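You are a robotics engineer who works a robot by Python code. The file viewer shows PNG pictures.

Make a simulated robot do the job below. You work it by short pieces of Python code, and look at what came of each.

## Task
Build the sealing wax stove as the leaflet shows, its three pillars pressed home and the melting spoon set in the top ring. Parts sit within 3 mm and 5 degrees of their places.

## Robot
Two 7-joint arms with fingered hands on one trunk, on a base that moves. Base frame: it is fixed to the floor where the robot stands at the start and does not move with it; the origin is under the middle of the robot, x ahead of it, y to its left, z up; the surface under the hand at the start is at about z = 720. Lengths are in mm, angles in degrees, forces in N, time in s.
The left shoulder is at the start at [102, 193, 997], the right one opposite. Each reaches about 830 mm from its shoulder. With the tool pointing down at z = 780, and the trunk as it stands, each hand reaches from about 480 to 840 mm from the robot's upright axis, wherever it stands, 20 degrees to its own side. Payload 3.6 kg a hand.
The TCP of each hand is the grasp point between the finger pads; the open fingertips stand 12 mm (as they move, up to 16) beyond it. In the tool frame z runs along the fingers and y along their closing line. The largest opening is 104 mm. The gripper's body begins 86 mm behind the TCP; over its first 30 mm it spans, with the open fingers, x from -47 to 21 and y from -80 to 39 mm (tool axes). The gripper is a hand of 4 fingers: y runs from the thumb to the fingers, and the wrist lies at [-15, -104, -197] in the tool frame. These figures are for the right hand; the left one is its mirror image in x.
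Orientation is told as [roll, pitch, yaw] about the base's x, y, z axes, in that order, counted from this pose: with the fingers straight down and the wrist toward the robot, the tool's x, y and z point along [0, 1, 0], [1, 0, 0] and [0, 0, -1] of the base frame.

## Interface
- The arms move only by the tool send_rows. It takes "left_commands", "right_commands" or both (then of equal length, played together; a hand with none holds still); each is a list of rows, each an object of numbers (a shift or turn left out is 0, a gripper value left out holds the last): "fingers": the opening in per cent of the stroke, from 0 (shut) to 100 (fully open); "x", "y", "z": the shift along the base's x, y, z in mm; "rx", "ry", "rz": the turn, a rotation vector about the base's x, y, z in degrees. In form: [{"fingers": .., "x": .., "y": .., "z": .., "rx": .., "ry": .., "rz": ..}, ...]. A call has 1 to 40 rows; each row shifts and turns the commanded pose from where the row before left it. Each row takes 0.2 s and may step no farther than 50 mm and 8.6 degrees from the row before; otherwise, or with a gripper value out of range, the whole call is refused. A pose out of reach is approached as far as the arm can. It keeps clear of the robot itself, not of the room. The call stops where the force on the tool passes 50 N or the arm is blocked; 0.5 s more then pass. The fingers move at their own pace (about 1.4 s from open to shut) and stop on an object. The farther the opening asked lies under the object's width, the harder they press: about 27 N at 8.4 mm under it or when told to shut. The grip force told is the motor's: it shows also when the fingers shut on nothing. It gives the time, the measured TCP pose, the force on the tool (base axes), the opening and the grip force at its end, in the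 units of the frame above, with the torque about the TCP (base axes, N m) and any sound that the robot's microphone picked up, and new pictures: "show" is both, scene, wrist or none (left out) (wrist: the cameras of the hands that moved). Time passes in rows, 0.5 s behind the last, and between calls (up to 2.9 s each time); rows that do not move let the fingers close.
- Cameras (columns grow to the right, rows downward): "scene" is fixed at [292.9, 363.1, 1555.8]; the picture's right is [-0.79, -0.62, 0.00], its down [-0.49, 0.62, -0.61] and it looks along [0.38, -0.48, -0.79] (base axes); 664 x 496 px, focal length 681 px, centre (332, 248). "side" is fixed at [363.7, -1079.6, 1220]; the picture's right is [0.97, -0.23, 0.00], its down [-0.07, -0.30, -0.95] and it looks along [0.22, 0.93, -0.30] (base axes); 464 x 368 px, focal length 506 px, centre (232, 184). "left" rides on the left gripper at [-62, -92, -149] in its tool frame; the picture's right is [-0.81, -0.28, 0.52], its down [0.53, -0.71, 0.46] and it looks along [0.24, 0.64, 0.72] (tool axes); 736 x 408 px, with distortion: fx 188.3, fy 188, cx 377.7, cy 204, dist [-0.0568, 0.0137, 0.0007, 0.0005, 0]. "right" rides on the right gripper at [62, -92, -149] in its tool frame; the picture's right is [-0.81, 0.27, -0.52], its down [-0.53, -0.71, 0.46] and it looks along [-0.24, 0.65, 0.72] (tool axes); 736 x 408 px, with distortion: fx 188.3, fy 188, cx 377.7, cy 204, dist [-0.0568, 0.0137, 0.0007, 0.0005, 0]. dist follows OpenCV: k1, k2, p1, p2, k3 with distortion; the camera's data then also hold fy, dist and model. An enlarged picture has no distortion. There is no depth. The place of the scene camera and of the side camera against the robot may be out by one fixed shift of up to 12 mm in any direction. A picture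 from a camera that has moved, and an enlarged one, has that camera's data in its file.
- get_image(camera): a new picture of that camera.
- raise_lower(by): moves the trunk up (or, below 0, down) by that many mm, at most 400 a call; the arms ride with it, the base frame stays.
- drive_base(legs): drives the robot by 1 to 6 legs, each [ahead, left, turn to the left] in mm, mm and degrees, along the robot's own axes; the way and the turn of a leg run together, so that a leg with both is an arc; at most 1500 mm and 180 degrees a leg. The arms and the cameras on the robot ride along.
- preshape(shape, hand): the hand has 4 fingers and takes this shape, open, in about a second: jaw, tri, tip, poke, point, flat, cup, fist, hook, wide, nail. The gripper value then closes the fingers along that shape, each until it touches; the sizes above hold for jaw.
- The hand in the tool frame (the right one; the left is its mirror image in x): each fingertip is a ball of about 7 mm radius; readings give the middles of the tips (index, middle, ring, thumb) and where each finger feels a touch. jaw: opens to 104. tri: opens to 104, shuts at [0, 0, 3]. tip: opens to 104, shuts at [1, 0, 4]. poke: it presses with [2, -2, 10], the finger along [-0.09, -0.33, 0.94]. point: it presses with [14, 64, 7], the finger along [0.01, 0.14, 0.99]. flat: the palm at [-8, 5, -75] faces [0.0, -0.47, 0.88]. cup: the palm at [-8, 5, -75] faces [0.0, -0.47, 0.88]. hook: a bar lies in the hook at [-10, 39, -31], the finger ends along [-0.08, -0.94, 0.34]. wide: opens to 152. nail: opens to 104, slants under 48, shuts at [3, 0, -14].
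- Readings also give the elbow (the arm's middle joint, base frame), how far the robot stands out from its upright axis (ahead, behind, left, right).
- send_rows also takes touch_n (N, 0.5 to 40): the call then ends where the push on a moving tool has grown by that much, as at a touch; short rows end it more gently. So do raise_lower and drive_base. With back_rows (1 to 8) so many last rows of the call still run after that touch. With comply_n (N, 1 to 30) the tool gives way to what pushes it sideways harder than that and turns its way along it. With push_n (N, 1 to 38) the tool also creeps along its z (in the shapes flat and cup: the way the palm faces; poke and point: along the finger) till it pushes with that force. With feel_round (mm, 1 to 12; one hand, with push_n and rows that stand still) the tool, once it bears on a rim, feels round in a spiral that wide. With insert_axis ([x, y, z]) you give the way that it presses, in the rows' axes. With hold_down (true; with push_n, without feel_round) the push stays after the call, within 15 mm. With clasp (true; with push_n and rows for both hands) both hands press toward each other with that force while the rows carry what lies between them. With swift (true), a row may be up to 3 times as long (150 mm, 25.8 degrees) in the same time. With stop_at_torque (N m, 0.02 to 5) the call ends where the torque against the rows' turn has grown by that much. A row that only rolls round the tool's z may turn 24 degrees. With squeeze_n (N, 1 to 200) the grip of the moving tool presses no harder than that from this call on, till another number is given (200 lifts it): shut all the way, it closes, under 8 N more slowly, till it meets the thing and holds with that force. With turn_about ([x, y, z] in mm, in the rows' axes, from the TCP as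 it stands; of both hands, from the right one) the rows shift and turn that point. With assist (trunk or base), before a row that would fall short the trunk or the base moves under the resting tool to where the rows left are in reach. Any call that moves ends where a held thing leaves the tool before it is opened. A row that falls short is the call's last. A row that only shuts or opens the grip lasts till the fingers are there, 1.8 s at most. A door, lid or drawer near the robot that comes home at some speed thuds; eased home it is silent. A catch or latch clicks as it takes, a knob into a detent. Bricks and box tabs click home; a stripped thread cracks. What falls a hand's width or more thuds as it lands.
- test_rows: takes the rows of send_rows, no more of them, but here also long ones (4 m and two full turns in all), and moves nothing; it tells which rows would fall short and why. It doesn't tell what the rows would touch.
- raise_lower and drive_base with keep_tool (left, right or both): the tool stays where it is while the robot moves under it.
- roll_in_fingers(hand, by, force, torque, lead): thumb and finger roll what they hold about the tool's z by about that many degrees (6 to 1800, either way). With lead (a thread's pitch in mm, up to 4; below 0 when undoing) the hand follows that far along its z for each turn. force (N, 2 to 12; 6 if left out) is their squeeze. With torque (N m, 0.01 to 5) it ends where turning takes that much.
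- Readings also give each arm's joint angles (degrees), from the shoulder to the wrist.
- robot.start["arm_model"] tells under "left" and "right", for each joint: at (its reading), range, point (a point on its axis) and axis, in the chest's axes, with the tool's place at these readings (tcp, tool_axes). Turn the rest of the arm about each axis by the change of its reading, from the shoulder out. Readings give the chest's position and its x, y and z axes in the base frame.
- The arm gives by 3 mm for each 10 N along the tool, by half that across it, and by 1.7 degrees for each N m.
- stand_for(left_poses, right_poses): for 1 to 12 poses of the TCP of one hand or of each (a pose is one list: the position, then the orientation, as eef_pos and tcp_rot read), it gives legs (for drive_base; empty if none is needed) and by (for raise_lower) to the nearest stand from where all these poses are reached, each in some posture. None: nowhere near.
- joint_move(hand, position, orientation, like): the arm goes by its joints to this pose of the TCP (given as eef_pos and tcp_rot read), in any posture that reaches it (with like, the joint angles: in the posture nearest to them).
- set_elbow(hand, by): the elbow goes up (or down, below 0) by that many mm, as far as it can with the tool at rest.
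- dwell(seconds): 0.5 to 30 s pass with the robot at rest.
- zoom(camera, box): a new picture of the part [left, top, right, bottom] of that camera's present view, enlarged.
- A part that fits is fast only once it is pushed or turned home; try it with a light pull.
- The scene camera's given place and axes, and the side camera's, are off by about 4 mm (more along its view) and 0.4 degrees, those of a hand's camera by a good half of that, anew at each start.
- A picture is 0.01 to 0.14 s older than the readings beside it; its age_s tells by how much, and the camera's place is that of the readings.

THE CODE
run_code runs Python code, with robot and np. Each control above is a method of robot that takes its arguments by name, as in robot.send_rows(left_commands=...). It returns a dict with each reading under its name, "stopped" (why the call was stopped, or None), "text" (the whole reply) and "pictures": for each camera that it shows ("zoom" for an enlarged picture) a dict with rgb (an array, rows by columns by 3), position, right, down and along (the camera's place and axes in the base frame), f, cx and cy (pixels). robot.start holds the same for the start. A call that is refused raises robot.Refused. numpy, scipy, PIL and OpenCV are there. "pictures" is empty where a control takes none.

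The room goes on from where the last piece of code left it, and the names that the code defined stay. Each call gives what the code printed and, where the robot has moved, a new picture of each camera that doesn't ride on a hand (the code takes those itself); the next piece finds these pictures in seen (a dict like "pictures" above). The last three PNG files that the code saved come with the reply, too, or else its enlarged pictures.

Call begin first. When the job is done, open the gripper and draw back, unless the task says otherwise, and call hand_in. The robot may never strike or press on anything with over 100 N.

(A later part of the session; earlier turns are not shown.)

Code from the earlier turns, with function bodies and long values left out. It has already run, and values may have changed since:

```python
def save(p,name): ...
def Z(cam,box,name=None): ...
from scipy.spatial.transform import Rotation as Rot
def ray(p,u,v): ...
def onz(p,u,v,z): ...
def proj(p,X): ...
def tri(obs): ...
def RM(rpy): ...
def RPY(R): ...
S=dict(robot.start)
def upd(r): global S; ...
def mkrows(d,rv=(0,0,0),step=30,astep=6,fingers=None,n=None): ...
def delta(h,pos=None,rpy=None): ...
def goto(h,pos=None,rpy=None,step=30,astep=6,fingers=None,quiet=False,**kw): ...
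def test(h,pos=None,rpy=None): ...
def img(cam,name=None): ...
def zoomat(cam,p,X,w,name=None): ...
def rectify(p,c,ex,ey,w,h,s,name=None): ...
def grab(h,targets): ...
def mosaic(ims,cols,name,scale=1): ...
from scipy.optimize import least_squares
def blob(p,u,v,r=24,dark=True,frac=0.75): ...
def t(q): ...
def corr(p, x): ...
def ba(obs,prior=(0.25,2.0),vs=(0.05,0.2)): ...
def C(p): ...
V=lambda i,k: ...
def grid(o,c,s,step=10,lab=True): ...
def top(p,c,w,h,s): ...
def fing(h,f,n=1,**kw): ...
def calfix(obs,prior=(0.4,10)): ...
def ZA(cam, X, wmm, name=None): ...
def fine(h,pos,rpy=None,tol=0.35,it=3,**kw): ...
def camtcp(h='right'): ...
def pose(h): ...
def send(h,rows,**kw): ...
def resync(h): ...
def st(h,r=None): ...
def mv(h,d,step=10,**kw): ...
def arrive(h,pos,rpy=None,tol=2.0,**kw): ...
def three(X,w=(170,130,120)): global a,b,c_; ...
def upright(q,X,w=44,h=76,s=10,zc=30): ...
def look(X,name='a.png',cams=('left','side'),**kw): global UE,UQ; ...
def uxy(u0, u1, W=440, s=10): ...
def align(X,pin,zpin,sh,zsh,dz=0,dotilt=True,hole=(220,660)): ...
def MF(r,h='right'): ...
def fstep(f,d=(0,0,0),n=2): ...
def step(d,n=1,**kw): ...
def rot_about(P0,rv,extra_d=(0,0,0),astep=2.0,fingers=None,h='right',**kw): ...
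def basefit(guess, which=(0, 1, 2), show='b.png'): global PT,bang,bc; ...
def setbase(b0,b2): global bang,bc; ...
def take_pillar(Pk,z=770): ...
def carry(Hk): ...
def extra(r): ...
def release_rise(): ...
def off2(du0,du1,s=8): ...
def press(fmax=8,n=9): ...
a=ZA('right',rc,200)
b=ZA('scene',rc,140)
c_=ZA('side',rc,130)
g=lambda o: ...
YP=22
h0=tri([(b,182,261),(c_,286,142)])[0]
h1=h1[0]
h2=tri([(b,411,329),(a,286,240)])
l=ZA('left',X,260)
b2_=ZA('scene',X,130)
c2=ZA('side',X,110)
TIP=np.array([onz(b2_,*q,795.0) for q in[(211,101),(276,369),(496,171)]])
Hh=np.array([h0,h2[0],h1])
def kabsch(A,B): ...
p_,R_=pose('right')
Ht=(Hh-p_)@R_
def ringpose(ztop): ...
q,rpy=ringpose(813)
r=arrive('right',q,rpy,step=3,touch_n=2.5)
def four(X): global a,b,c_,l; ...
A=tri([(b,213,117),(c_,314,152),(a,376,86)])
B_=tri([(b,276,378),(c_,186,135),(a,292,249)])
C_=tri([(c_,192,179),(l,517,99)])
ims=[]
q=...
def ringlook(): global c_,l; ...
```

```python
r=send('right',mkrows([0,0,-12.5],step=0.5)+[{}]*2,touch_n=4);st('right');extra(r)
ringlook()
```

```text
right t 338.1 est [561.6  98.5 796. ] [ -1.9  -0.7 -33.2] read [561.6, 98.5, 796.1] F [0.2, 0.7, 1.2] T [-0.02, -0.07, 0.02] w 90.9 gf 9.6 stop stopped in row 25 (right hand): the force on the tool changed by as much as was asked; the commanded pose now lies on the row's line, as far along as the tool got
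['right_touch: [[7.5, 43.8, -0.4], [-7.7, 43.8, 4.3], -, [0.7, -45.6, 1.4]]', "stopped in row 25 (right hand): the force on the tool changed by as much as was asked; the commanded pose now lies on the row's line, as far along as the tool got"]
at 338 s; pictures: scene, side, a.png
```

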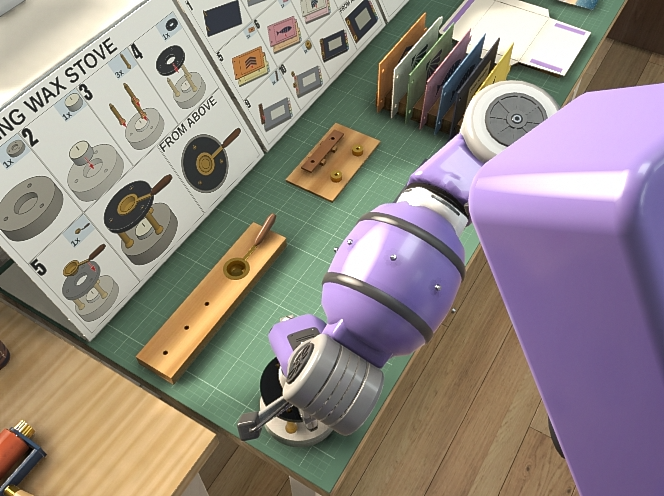

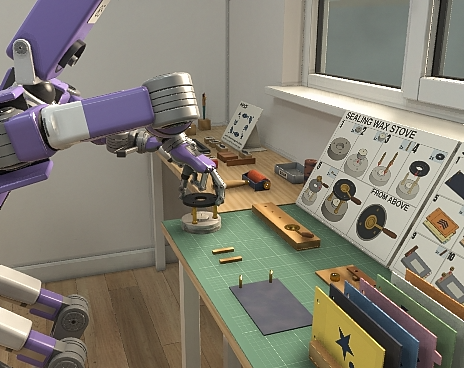

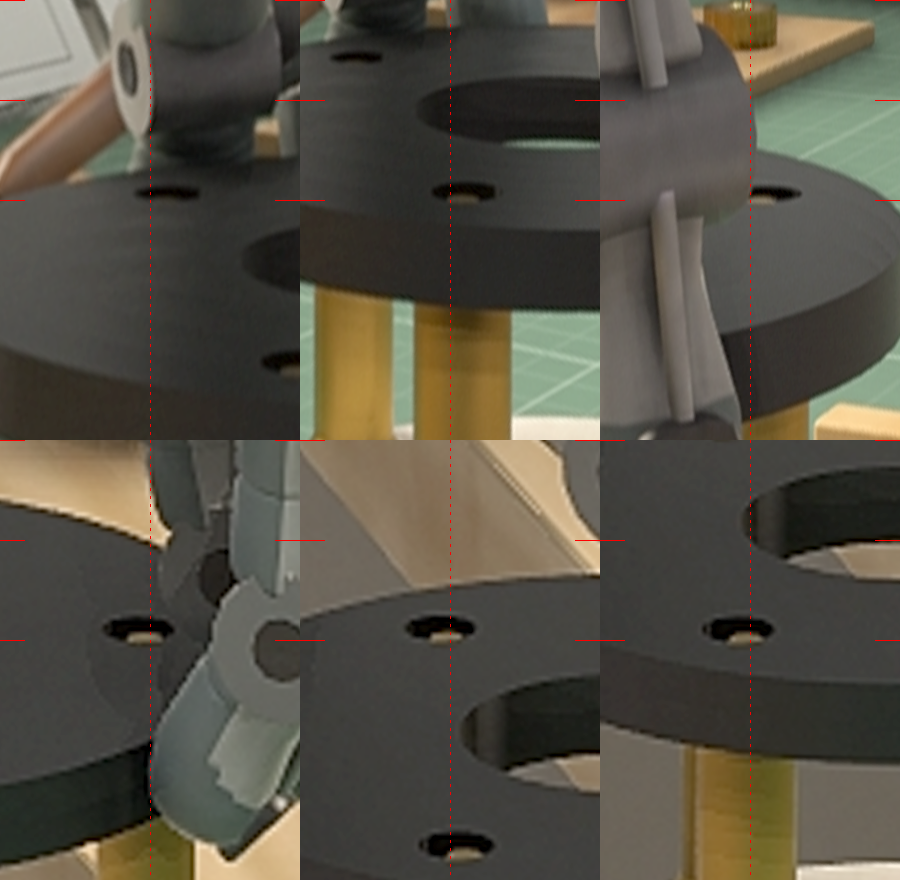

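```python
for i in range(5):
    r=step([0,0,-0.7],n=2);F=MF(r)
    if F[2]>5.5 or 'heard' in r['text'] or r['stopped']: break
ringlook()
```

```text
[ 0.   0.  -0.7] est [561.6   98.53 795.33] read [561.6, 98.5, 796.1] F [ 0.53 -0.5   1.01] gf 9.8 touch [[8.2, 43.9, 0.2], [-7.8, 43.9, 4.3], None, [1.7, -45.9, 1.2]] 
[ 0.   0.  -0.7] est [561.6   98.53 794.63] read [561.7, 98.5, 795.9] F [ 0.26 -0.24  2.23] gf 9.8 touch [[7.7, 44.0, -0.2], [-7.9, 43.4, 3.3], None, [1.3, -45.6, 1.2]] 
[ 0.   0.  -0.7] est [561.6   98.53 793.93] read [561.7, 98.5, 795.8] F [ 0.53 -0.04  2.92] gf 10.1 touch [[8.4, 43.4, -0.7], [-7.1, 43.9, 4.7], None, [1.0, -45.6, 0.8]] 
[ 0.   0.  -0.7] est [561.6   98.53 793.23] read [561.7, 98.5, 795.6] F [0.09 0.03 4.29] gf 9.9 touch [[8.3, 43.6, -0.8], [-7.9, 44.3, 3.3], None, [0.7, -45.2, -0.1]] 
[ 0.   0.  -0.7] est [561.6   98.53 792.53] read [561.7, 98.5, 795.6] F [-0.45 -0.14  4.25] gf 9.7 touch [[8.3, 43.8, -0.7], [-8.0, 44.0, 3.8], None, [0.6, -46.3, 0.3]]
at 344 s; pictures: scene, side, a.png
```

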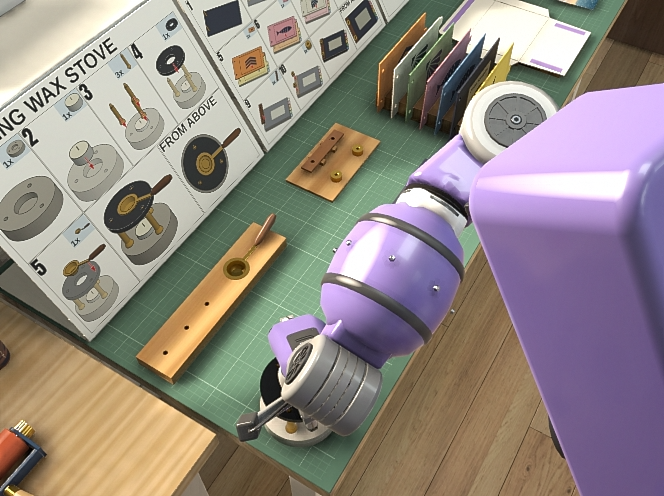

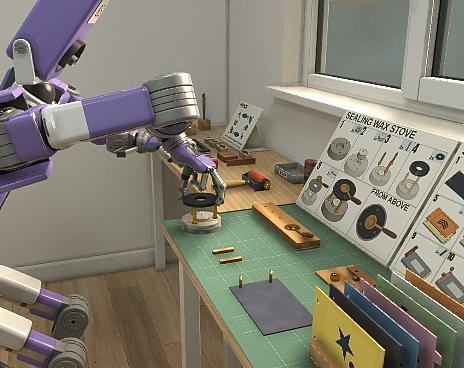

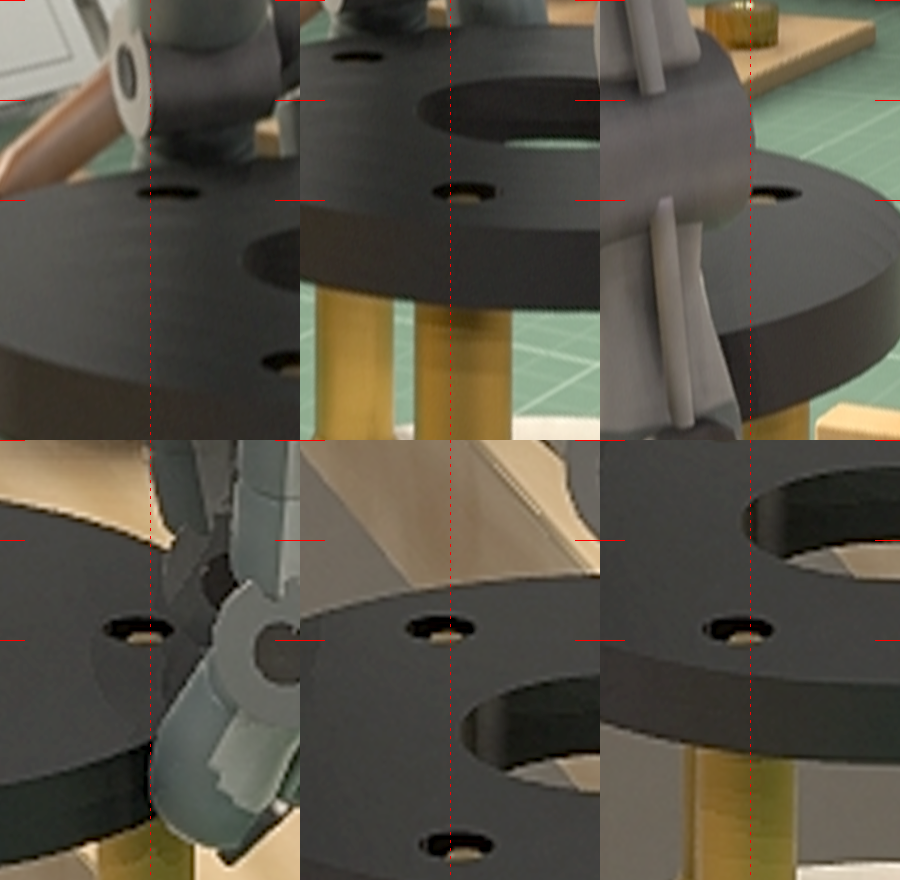

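```python
r=step([0,0,2.7],n=3)
r=send('right',[{'fingers':100}]+[{}]*3);st('right');extra(r)
assert not any(x is not None for x in (r.get('right_touch') or []))
r=mv('right',[0,0,20],step=3,touch_n=2.5);assert not r['stopped']
mv('right',[0,0,40],step=10)
arrive('right',[735,-130,850],[0,0,0],step=15,astep=4,fingers=35)
four(np.r_[TIP.mean(0)[:2],785])
SX=np.array([775,-50,748.])
sa=ZA('right',SX,200);sb=ZA('scene',SX,150);sc=ZA('side',SX,120)
mosaic([sa['rgb'],sb['rgb'],sc['rgb']],2,'b.png')
```

```text
[0.  0.  2.7] est [561.55  98.57 795.62] read [561.5, 98.6, 796.0] F [ 0.41 -0.25  0.89] gf 10.0 touch [[8.0, 43.5, 0.4], [-7.7, 44.1, 3.4], None, [1.4, -47.4, 1.1]] 
right t 346.6 est [561.5  98.6 795.6] [ -2.2  -0.5 -33.2] read [561.4, 98.7, 795.7] F [0.7, 1.0, 0.6] T [0.03, 0.0, 0.0] w 102.7 gf 0.0 stop None
['right_mean force: [0.33, -0.08, 0.32]']
right t 348.5 est [561.5  99.1 816. ] [ -2.2  -0.5 -33.1] read [561.6, 100.6, 817.0] F [-0.6, 0.1, 0.8] T [0.0, -0.04, -0.01] w 102.7 gf 0.0 stop None
right t 349.7 est [561.7  99.5 856.2] [ -2.2  -0.5 -33.2] read [562.3, 100.9, 857.0] F [0.1, 0.3, -0.2] T [-0.01, 0.0, 0.0] w 102.7 gf 0.0 stop None
right t 354.1 est [ 735.  -129.9  850.4] [-0.   0.   0.1] read [735.1, -129.6, 851.0] F [0.2, -0.3, 0.7] T [-0.01, 0.03, -0.01] w 36.6 gf 0.0 stop None
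at 354 s; pictures: scene, side, a.png, b.png
```

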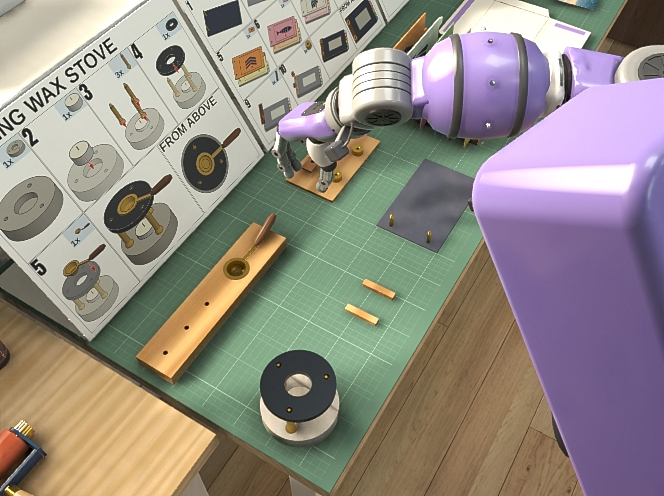

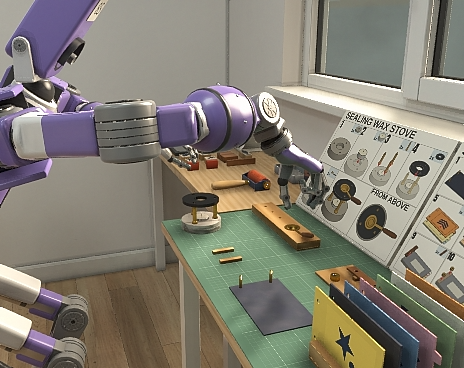

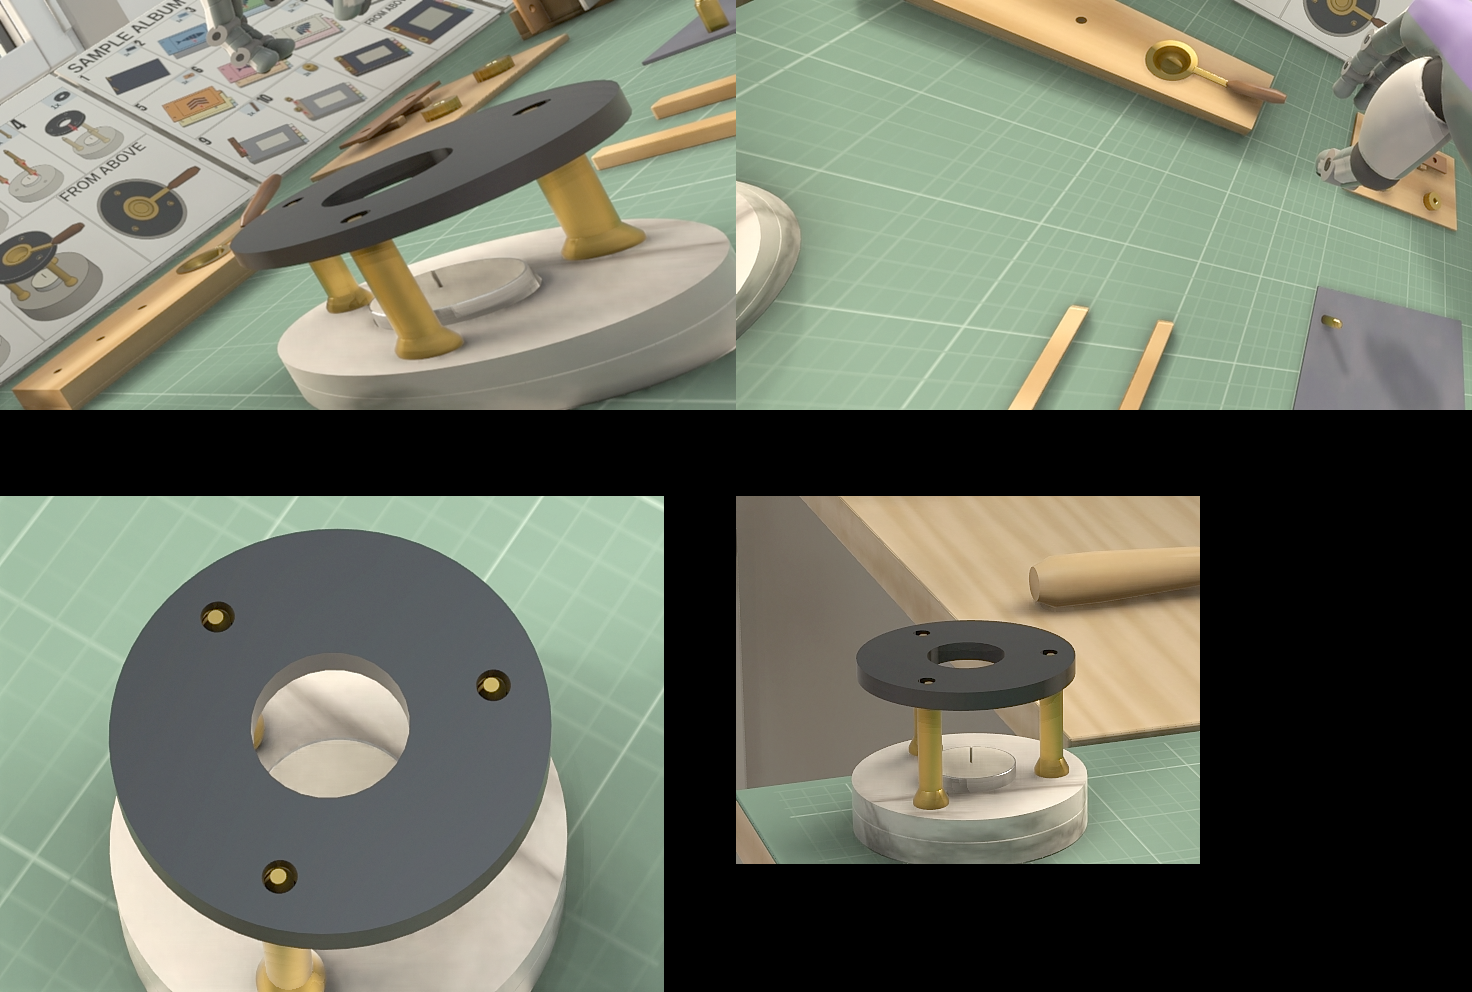

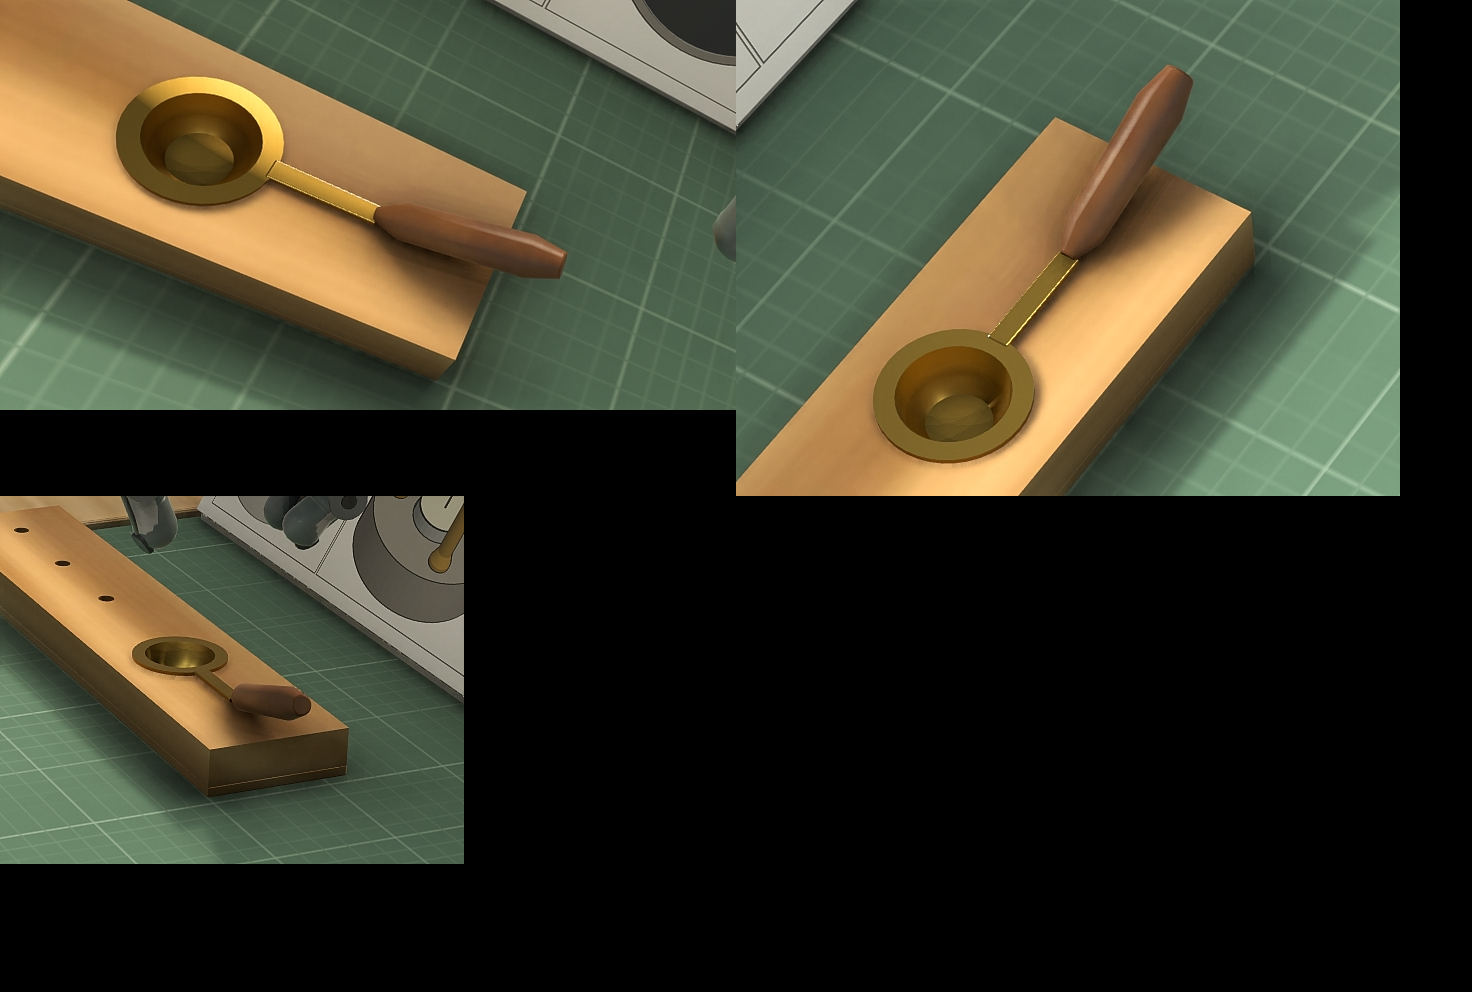

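```python
RH=np.array([onz(b,*q,796.0) for q in[(217,616-496),(280,877-496),(493,685-496)]]);RC=RH.mean(0)
angs=[np.degrees(np.arctan2(*(h_-RC)[1::-1])) for h_ in RH];print(RH,RC,angs)
a0=np.mean([angs[0],angs[1]-120,angs[2]+120]);print('hole angle',a0,'handle target',a0-90)
Bw=tri([(sa,201,140),(sb,218,395),(sc,180,159)]);Hs=tri([(sa,377,215),(sb,334,256),(sc,234,200)]);He=tri([(sb,444,73),(sc,302,209),(sa,563,265)])
print(Bw,Hs,He)
Bw=Bw[0];Hs=Hs[0];He=He[0];hd=(He-Hs)/np.linalg.norm(He-Hs)
print('len',np.linalg.norm(He-Hs),'slope',np.degrees(np.arcsin(hd[2])),'dir',np.degrees(np.arctan2(hd[1],hd[0])),np.degrees(np.arctan2(*(He-Bw)[1::-1])))
G=Hs+33.5*hd;sdir=np.degrees(np.arctan2(*(He-Bw)[1::-1]))
rpyS=[-np.degrees(np.arcsin(hd[2])),0,sdir+90];RS=RM(rpyS);print(RS[:,0],hd)
qS=G-RS@np.array([0,0,3.2]);print(G,qS)
test('right',qS,rpyS)
arrive('right',qS+[0,0,60],rpyS,step=15,astep=4,fingers=30)
arrive('right',qS+[0,0,20],rpyS,step=6)
print(S['right_fingertips'])
three(G,(200,150,120))
```

```text
[[599.01  95.6  796.  ]
 [550.29 132.3  796.  ]
 [542.76  72.07 796.  ]] [564.02  99.99 796.  ] [np.float64(-7.157913926508501), np.float64(113.01859483728886), np.float64(-127.29424311540093)]
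hole angle -7.144520734873524 handle target -97.14452073487352
(array([770.02,  -3.07, 740.89]), [0.99, 0.5, 0.52]) (array([775.38, -51.3 , 742.48]), [0.57, 0.4, 0.17]) (array([ 782.21, -102.55,  759.65]), [0.5, 0.19, 0.67])
len 54.48442326987044 slope 18.36187542729818 dir -82.41243102173482 -83.01313443840895
[-0.12  0.94 -0.32] [ 0.13 -0.94  0.32]
[779.58 -82.81 753.04] [779.46 -81.81 756.07]
every row is in reach
right fingertips at the last pose, as now bent (base frame): [[804.0, -73.0, 750.0], [807.0, -88.0, 755.0], [774.0, -89.0, 816.0], [754.0, -86.0, 753.0]]
right t 355.4 est [779.4 -81.3 816. ] [-18.5   0.1   7. ] read [779.2, -80.4, 815.8] F [-1.1, 0.3, -0.3] T [0.0, 0.01, 0.01] w 31.9 gf 0.1 stop None
right t 357.1 est [779.8 -82.1 775.8] [-18.4  -0.    7. ] read [780.5, -82.7, 775.0] F [0.3, -1.3, -0.5] T [-0.01, 0.0, -0.01] w 31.9 gf 0.1 stop None
[[7.1, 22.5, 4.0], [-8.6, 22.8, 4.0], [-25.5, -7.0, -54.3], [0.0, -23.7, 3.3]]
at 357 s; pictures: scene, side, a.png, b.png, c.png
```

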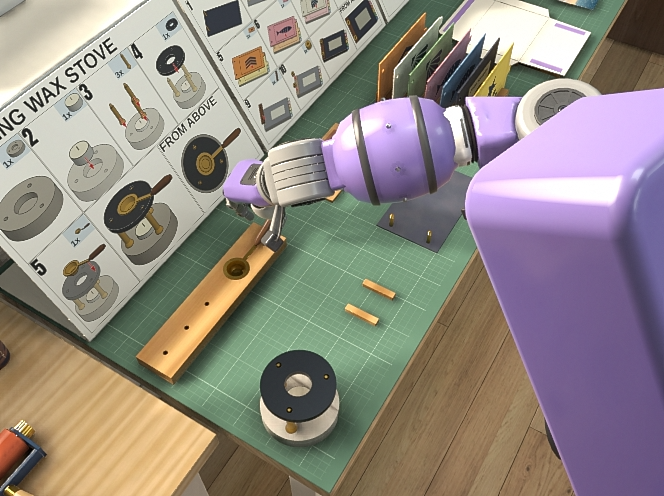

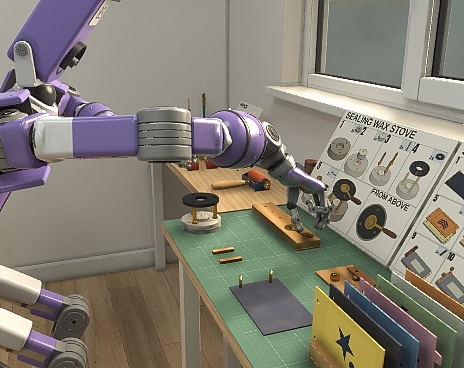

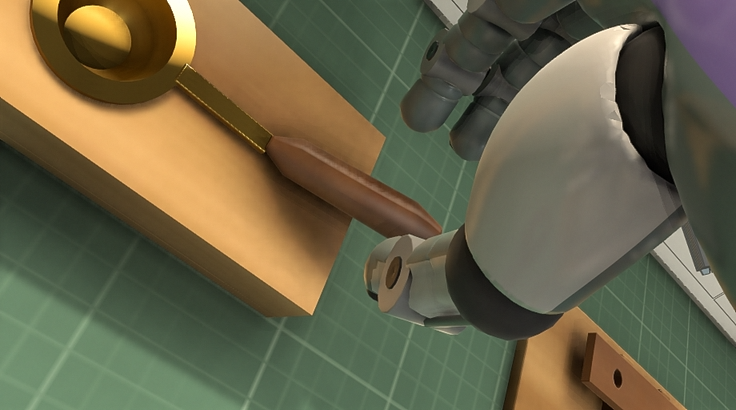

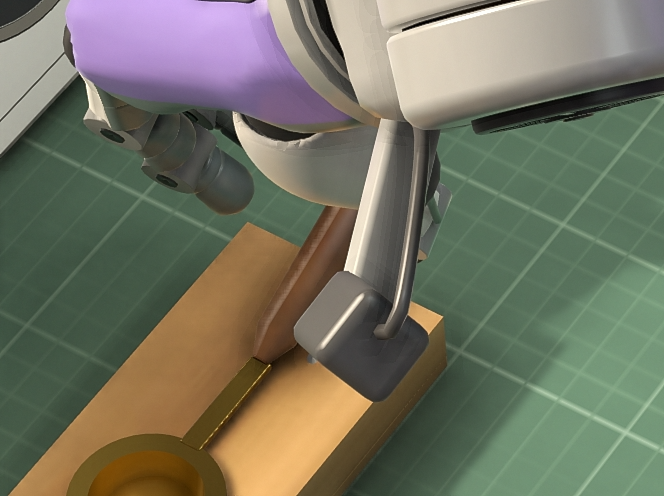

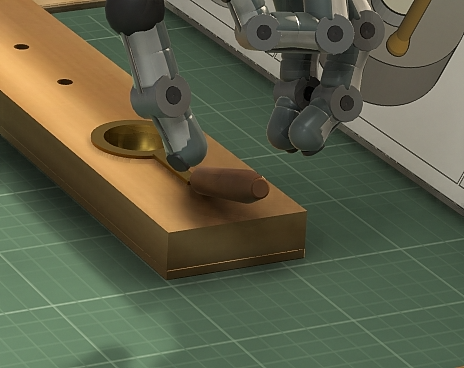

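```python
arrive('right',qS+[0,0,-0.3],rpyS,step=2.5,touch_n=3)
send('right',[{'fingers':19}]+[{}]*2,squeeze_n=8)
r=send('right',[{'fingers':0}]+[{}]*4,squeeze_n=8);st('right');extra(r);print(S['right_fingertips'])
three(G+[-3,20,0],(200,150,120))
```

```text
right t 359.2 est [779.6 -81.8 756.1] [-18.4   0.    7. ] read [780.3, -81.9, 757.2] F [-0.6, 0.3, 0.1] T [0.02, -0.03, 0.01] w 31.9 gf 0.0 stop None
right t 362.7 est [779.6 -81.8 756.1] [-18.4   0.    7. ] read [780.3, -81.7, 757.3] F [-0.4, 0.0, -0.1] T [-0.01, -0.03, -0.04] w 9.4 gf 7.9 stop None
['right_mean force: [-0.11, -0.08, 0.12]', 'right_touch: [[8.8, 5.2, 2.5], [-9.1, 5.1, 2.1], -, [-0.1, -7.4, 1.9]]']
[[9.0, 9.7, 2.7], [-8.4, 10.4, 4.0], [-24.9, -6.7, -64.8], [-0.1, -12.9, 2.5]]
at 363 s; pictures: scene, side, a.png, b.png, c.png
```

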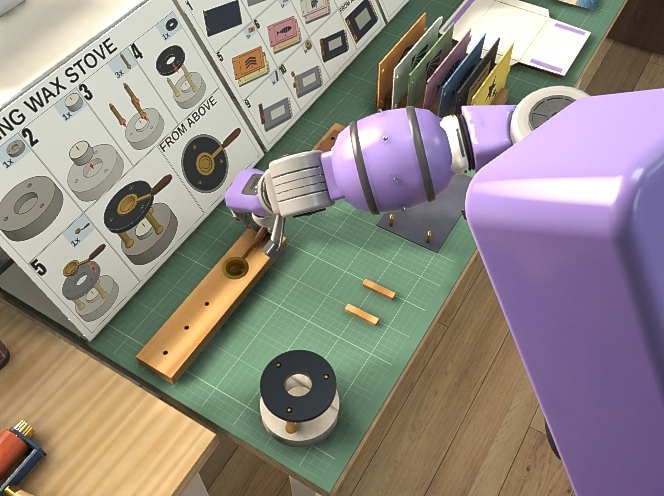

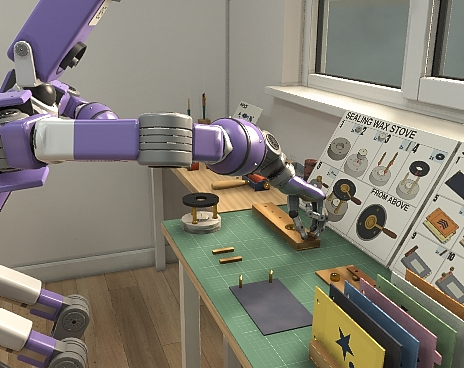

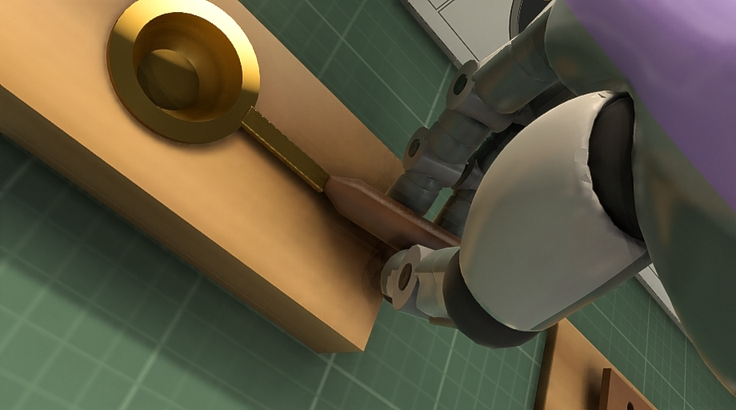

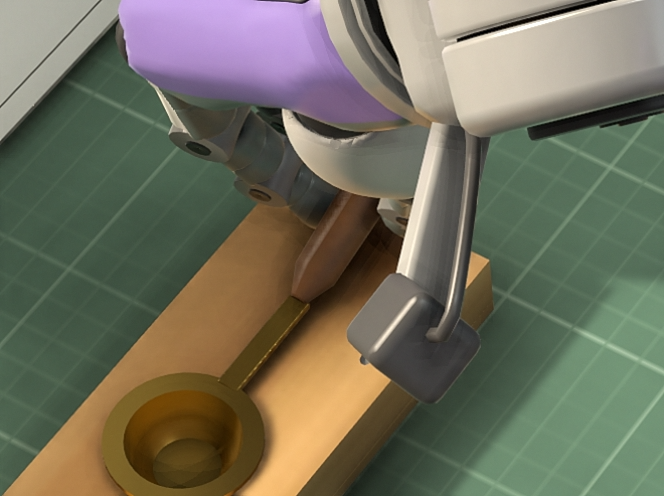

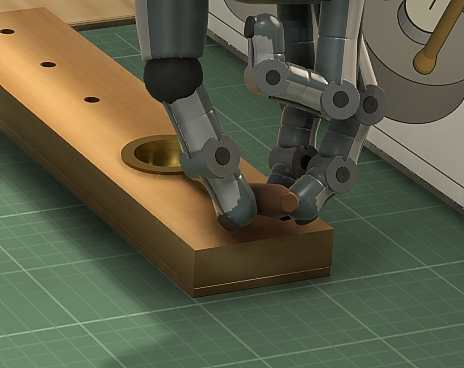

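```python
r=send('right',mkrows([0,0,16],step=1.5)+[{}]*3);st('right');extra(r)
r=send('right',mkrows([0,0,14],step=3)+[{}]*3);st('right');extra(r)
three(Bw+[3,-25,30],(200,150,120))
```

```text
right t 365.6 est [779.7 -82.  772. ] [-18.4   0.    7. ] read [780.1, -82.6, 771.8] F [-0.2, 0.1, 0.2] T [-0.02, 0.0, 0.0] w 9.3 gf 7.5 stop None
['right_mean force: [0.2, 0.0, -0.57]', 'right_touch: [[8.7, 5.5, 3.4], [-9.3, 5.3, 2.9], -, [0.3, -6.7, 2.3]]']
right t 367.3 est [779.7 -82.  786.2] [-18.4   0.    7. ] read [779.7, -82.3, 786.9] F [-0.2, 0.8, -0.3] T [0.0, 0.03, 0.01] w 9.3 gf 8.3 stop None
['right_mean force: [0.07, 0.13, -0.08]', 'right_touch: [[9.7, 5.8, 2.4], [-9.8, 5.4, 3.5], -, [0.2, -7.8, 2.0]]']
at 367 s; pictures: scene, side, a.png, b.png, c.png
```

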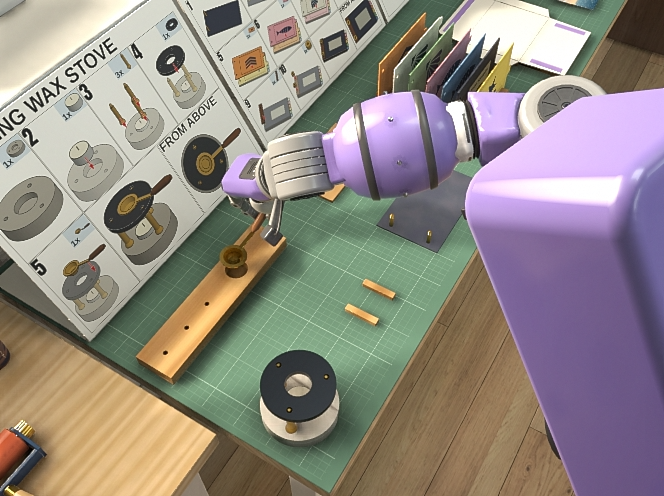

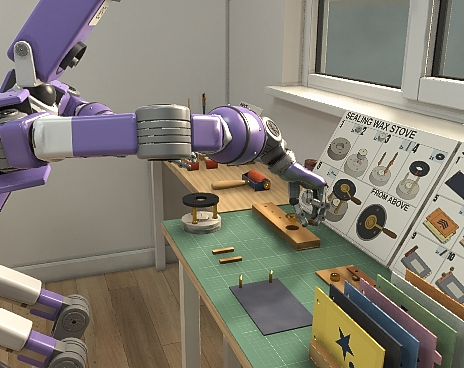

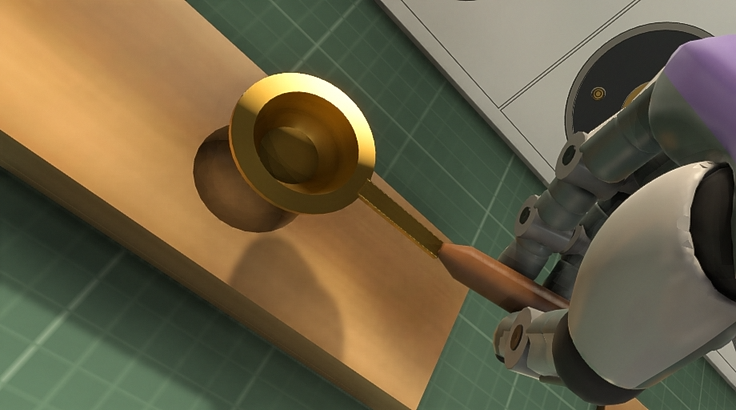

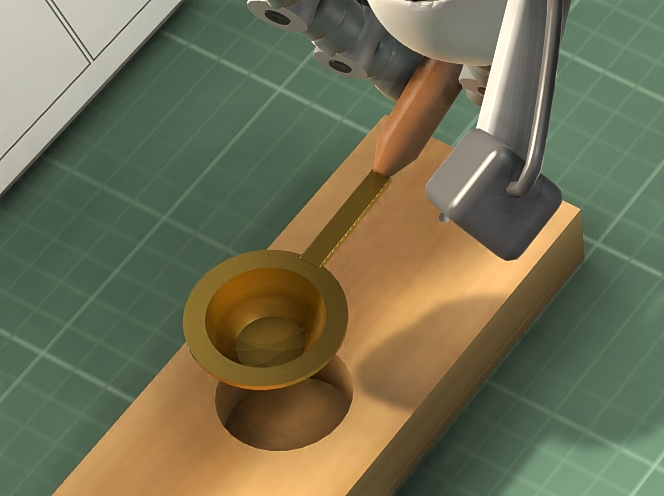

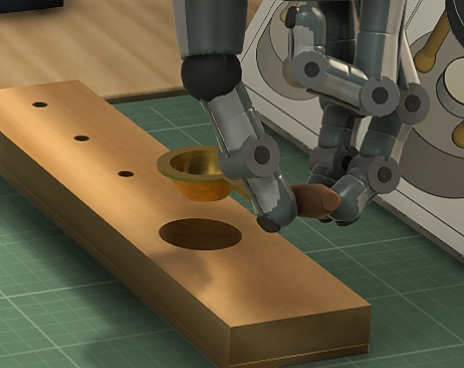

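```python
Bw2=tri([(a,305,143),(b,266,317),(c_,200,162)]);Hs2=tri([(a,441,250),(b,382,174)]);print(Bw2,Hs2)
p_,R_=pose('right');Bt=R_.T@(Bw2[0]-p_);print('bowl in tool',Bt)
sd2=np.degrees(np.arctan2(*(onz(b,382,174,Bw2[0][2]+1)-Bw2[0])[1::-1]));print(sd2)
dy=(a0-90)-sd2;Rn=Rot.from_euler('z',dy,degrees=True).as_matrix()@R_;rpyN=RPY(Rn)
tgt=lambda z:np.r_[RC[:2],z]-Rn@Bt
print(rpyN,tgt(796));test('right',tgt(796),rpyN)
mv('right',[0,0,75],step=10)
arrive('right',tgt(845),rpyN,step=12,astep=3)
r=arrive('right',tgt(818),rpyN,step=4,touch_n=2.5);extra(r)
four(np.r_[RC[:2],805]+[0,-12,0])
```

```text
(array([769.83,  -2.62, 771.03]), [0.67, 1.38, 0.71]) (array([780.9 , -54.04, 767.31]), [0.22, 0.22])
bowl in tool [ 80.73  -0.16 -10.83]
-80.36996131940805
[-18.36   0.    -9.79] [550.57  21.1  811.15]
every row is in reach
right fingertips at the last pose, as now bent (base frame): [[562.0, 26.0, 805.0], [559.0, 9.0, 811.0], [545.0, 18.0, 882.0], [538.0, 22.0, 809.0]]
right t 369.3 est [780.  -82.2 861.3] [-18.4   0.    7. ] read [781.1, -83.0, 861.7] F [0.9, -0.1, -0.8] T [0.01, -0.02, 0.02] w 9.3 gf 7.5 stop None
right t 374.1 est [550.9  20.4 859.9] [-18.4  -0.   -9.8] read [551.6, 19.0, 859.4] F [-0.8, 0.0, -0.4] T [-0.01, 0.01, 0.01] w 9.3 gf 8.0 stop None
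right t 375.9 est [550.9  21.3 833. ] [-18.4   0.   -9.8] read [551.7, 22.0, 832.5] F [0.2, -0.3, -0.1] T [0.03, -0.01, 0.01] w 9.3 gf 8.1 stop None
['right_touch: [[8.3, 5.4, 3.1], [-8.4, 4.8, 3.3], -, [0.3, -6.5, 1.9]]']
at 376 s; pictures: scene, side, a.png
```

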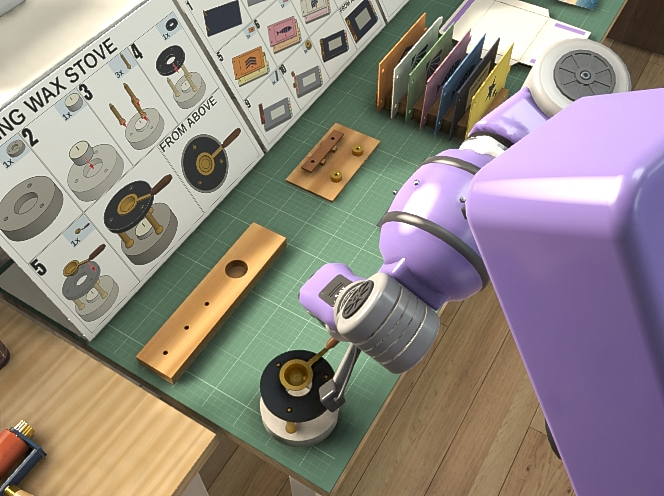

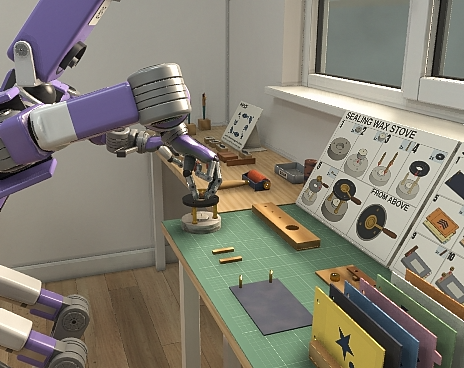

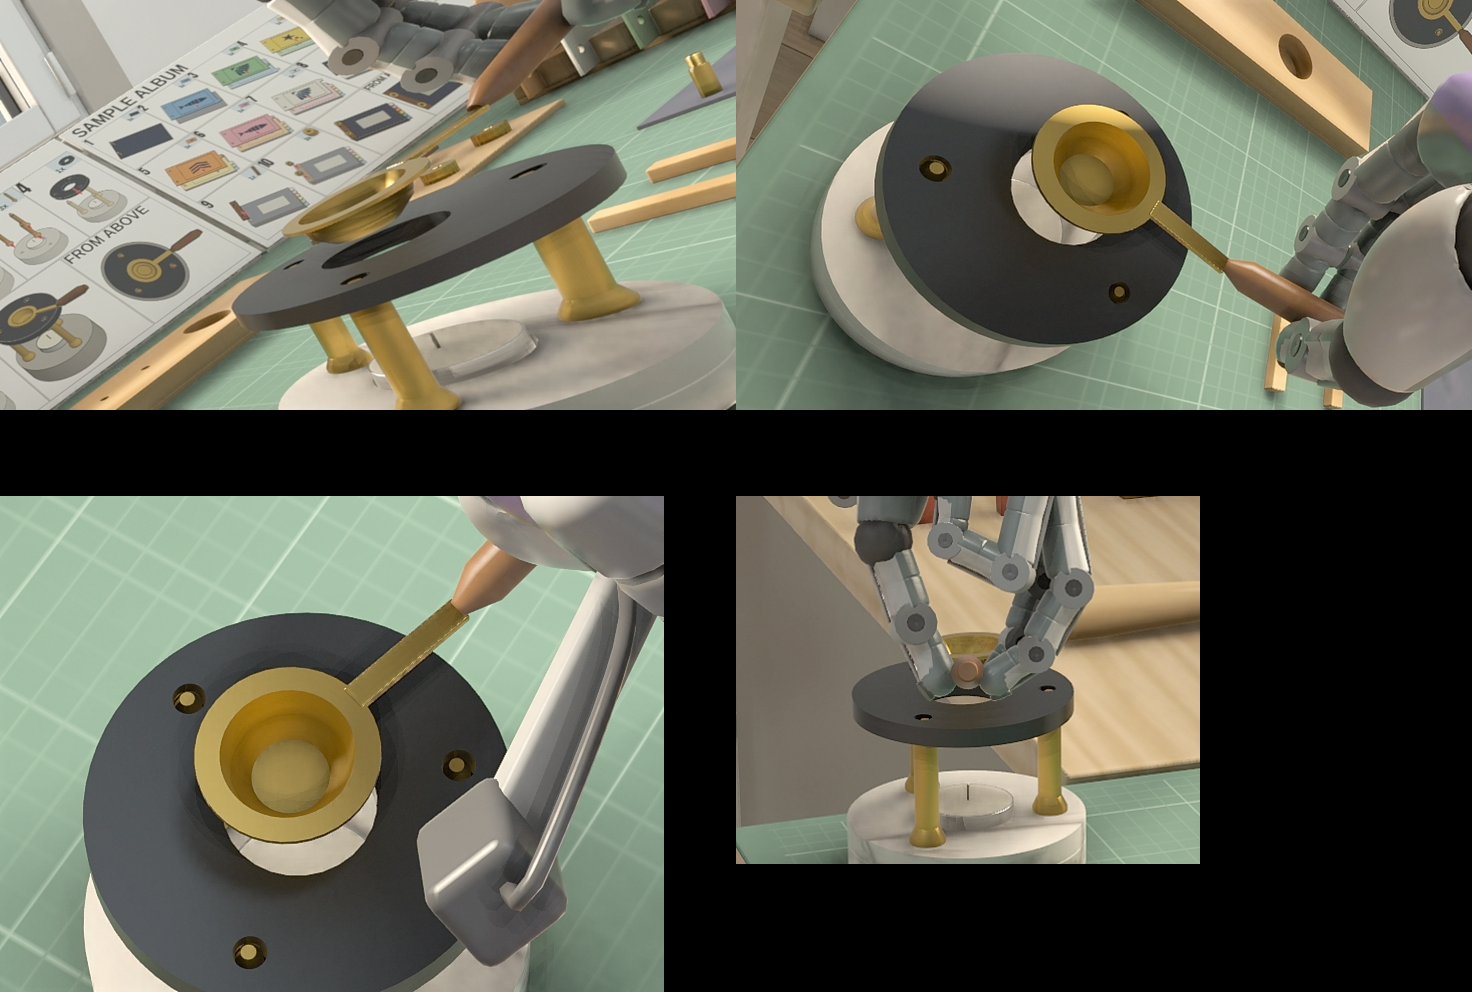

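```python
def recal(q,pts):
    def f(x): return np.r_[np.concatenate([(proj(corr(q,x),X_)[0]-np.array(uv))/0.7 for X_,uv in pts]),x[:3]/0.1,x[3:]/0.8]
    s=least_squares(f,np.zeros(6));print('recal',s.x,s.fun[:-6]);return corr(q,s.x)
l2=recal(l,[(RH[0],(294,265)),(RH[1],(355,279)),(RH[2],(527,171))]);a2=recal(a,[(RH[1],(935-736,168)),(RH[2],(1119-736,292))])
B3=tri([(b,288,256),(a2,362,169)]);H3=tri([(b,461,112),(a2,490,266),(l2,474,108)]);N3=tri([(b,354,201),(a2,1154-736,207)]);print(B3,H3,N3)
print('dir',np.degrees(np.arctan2(*(H3[0]-B3[0])[1::-1])),a0-90)
X=np.r_[RC[:2],796]
mosaic([upright(q,X,w=110,h=60,s=6,zc=12)[0] for q in(l2,c_)]+[top(b,np.r_[RC[:2],B3[0][2]],110,110,6),top(a2,np.r_[RC[:2],B3[0][2]],110,110,6)],2,'a.png')
```

```text
recal [ 0.02 -0.07  0.01 -1.55  0.42 -0.19] [-2.11 -0.08 -0.5   0.22  1.48 -0.  ]
recal [-0.02  0.   -0.01  0.05  0.39  0.06] [ 0.05  0.06 -0.04  0.06]
(array([567.62,  98.76, 811.8 ]), [0.97, 0.97]) (array([558.1 ,  51.74, 819.23]), [0.26, 0.39, 0.65]) (array([563.31,  81.29, 817.04]), [0.06, 0.06])
dir -101.44006926537088 -97.14452073487352
at 376 s; pictures: a.png
```

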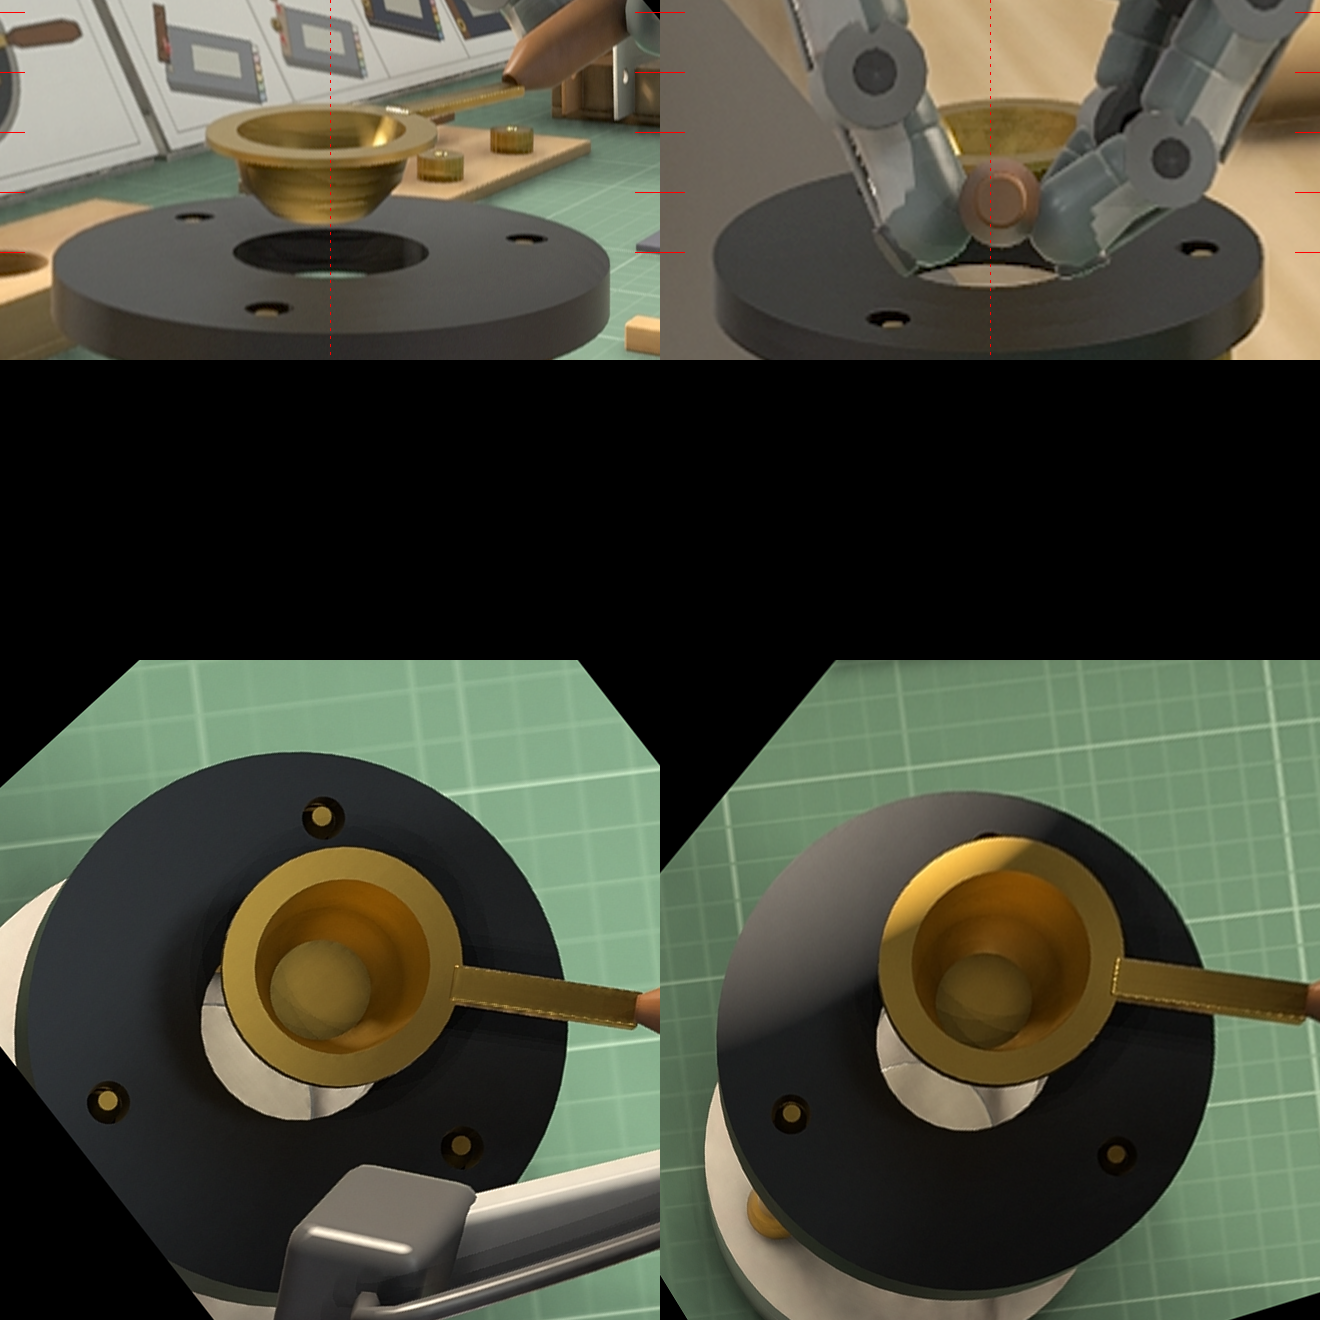

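```python
Bc=onz(b,288,256,816.3);Ne=onz(b,461,112,818.6);cur=np.degrees(np.arctan2(*(Ne-Bc)[1::-1]));print(Bc,Ne,cur)
hdir=np.array([np.cos(np.radians(cur)),np.sin(np.radians(cur)),0]);axl=np.cross([0,0,1],hdir)
r=rot_about(Bc,2.3*axl+np.array([0,0,(a0-90)-cur]),extra_d=np.r_[RC[:2]-Bc[:2],-3],astep=1)
r=mv('right',[0,0,-10],step=1,touch_n=2);extra(r)
def spoonlook(z):
    global l,b,c_,a
    X=np.r_[RC[:2],796];l=ZA('left',X+[0,-10,8],260);b=ZA('scene',X+[0,-15,0],150);c_=ZA('side',X,125);a=ZA('right',X+[0,-15,0],220)
    mosaic([upright(q,X,w=110,h=60,s=6,zc=12)[0] for q in(l,c_)],2,'a.png')
    mosaic([top(q,np.r_[RC[:2],z],120,120,6) for q in (b,a)],2,'b.png')
spoonlook(803.3)
```

```text
[566.36  99.35 816.3 ] [558.1   51.35 818.6 ] -99.76535296624301
right t 377.4 est [552.2  20.9 826.6] [-16.1  -0.   -7.3] read [552.8, 21.6, 826.0] F [0.0, -0.4, 0.5] T [-0.01, -0.02, 0.0] w 9.3 gf 7.3 stop None
   F [ 0.11  0.   -0.15] [[8.5, 4.8, 3.4], [-9.4, 4.9, 3.3], None, [-0.1, -6.5, 2.0]]
right t 379.7 est [552.1  20.9 816.7] [-16.1  -0.   -7.3] read [551.5, 20.9, 817.3] F [1.6, 0.3, -0.8] T [0.0, 0.0, -0.01] w 9.3 gf 7.8 stop None
['right_touch: [[9.3, 5.0, 2.9], [-8.7, 4.8, 3.3], -, [0.0, -7.3, 2.6]]']
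at 380 s; pictures: scene, side, a.png, b.png
```

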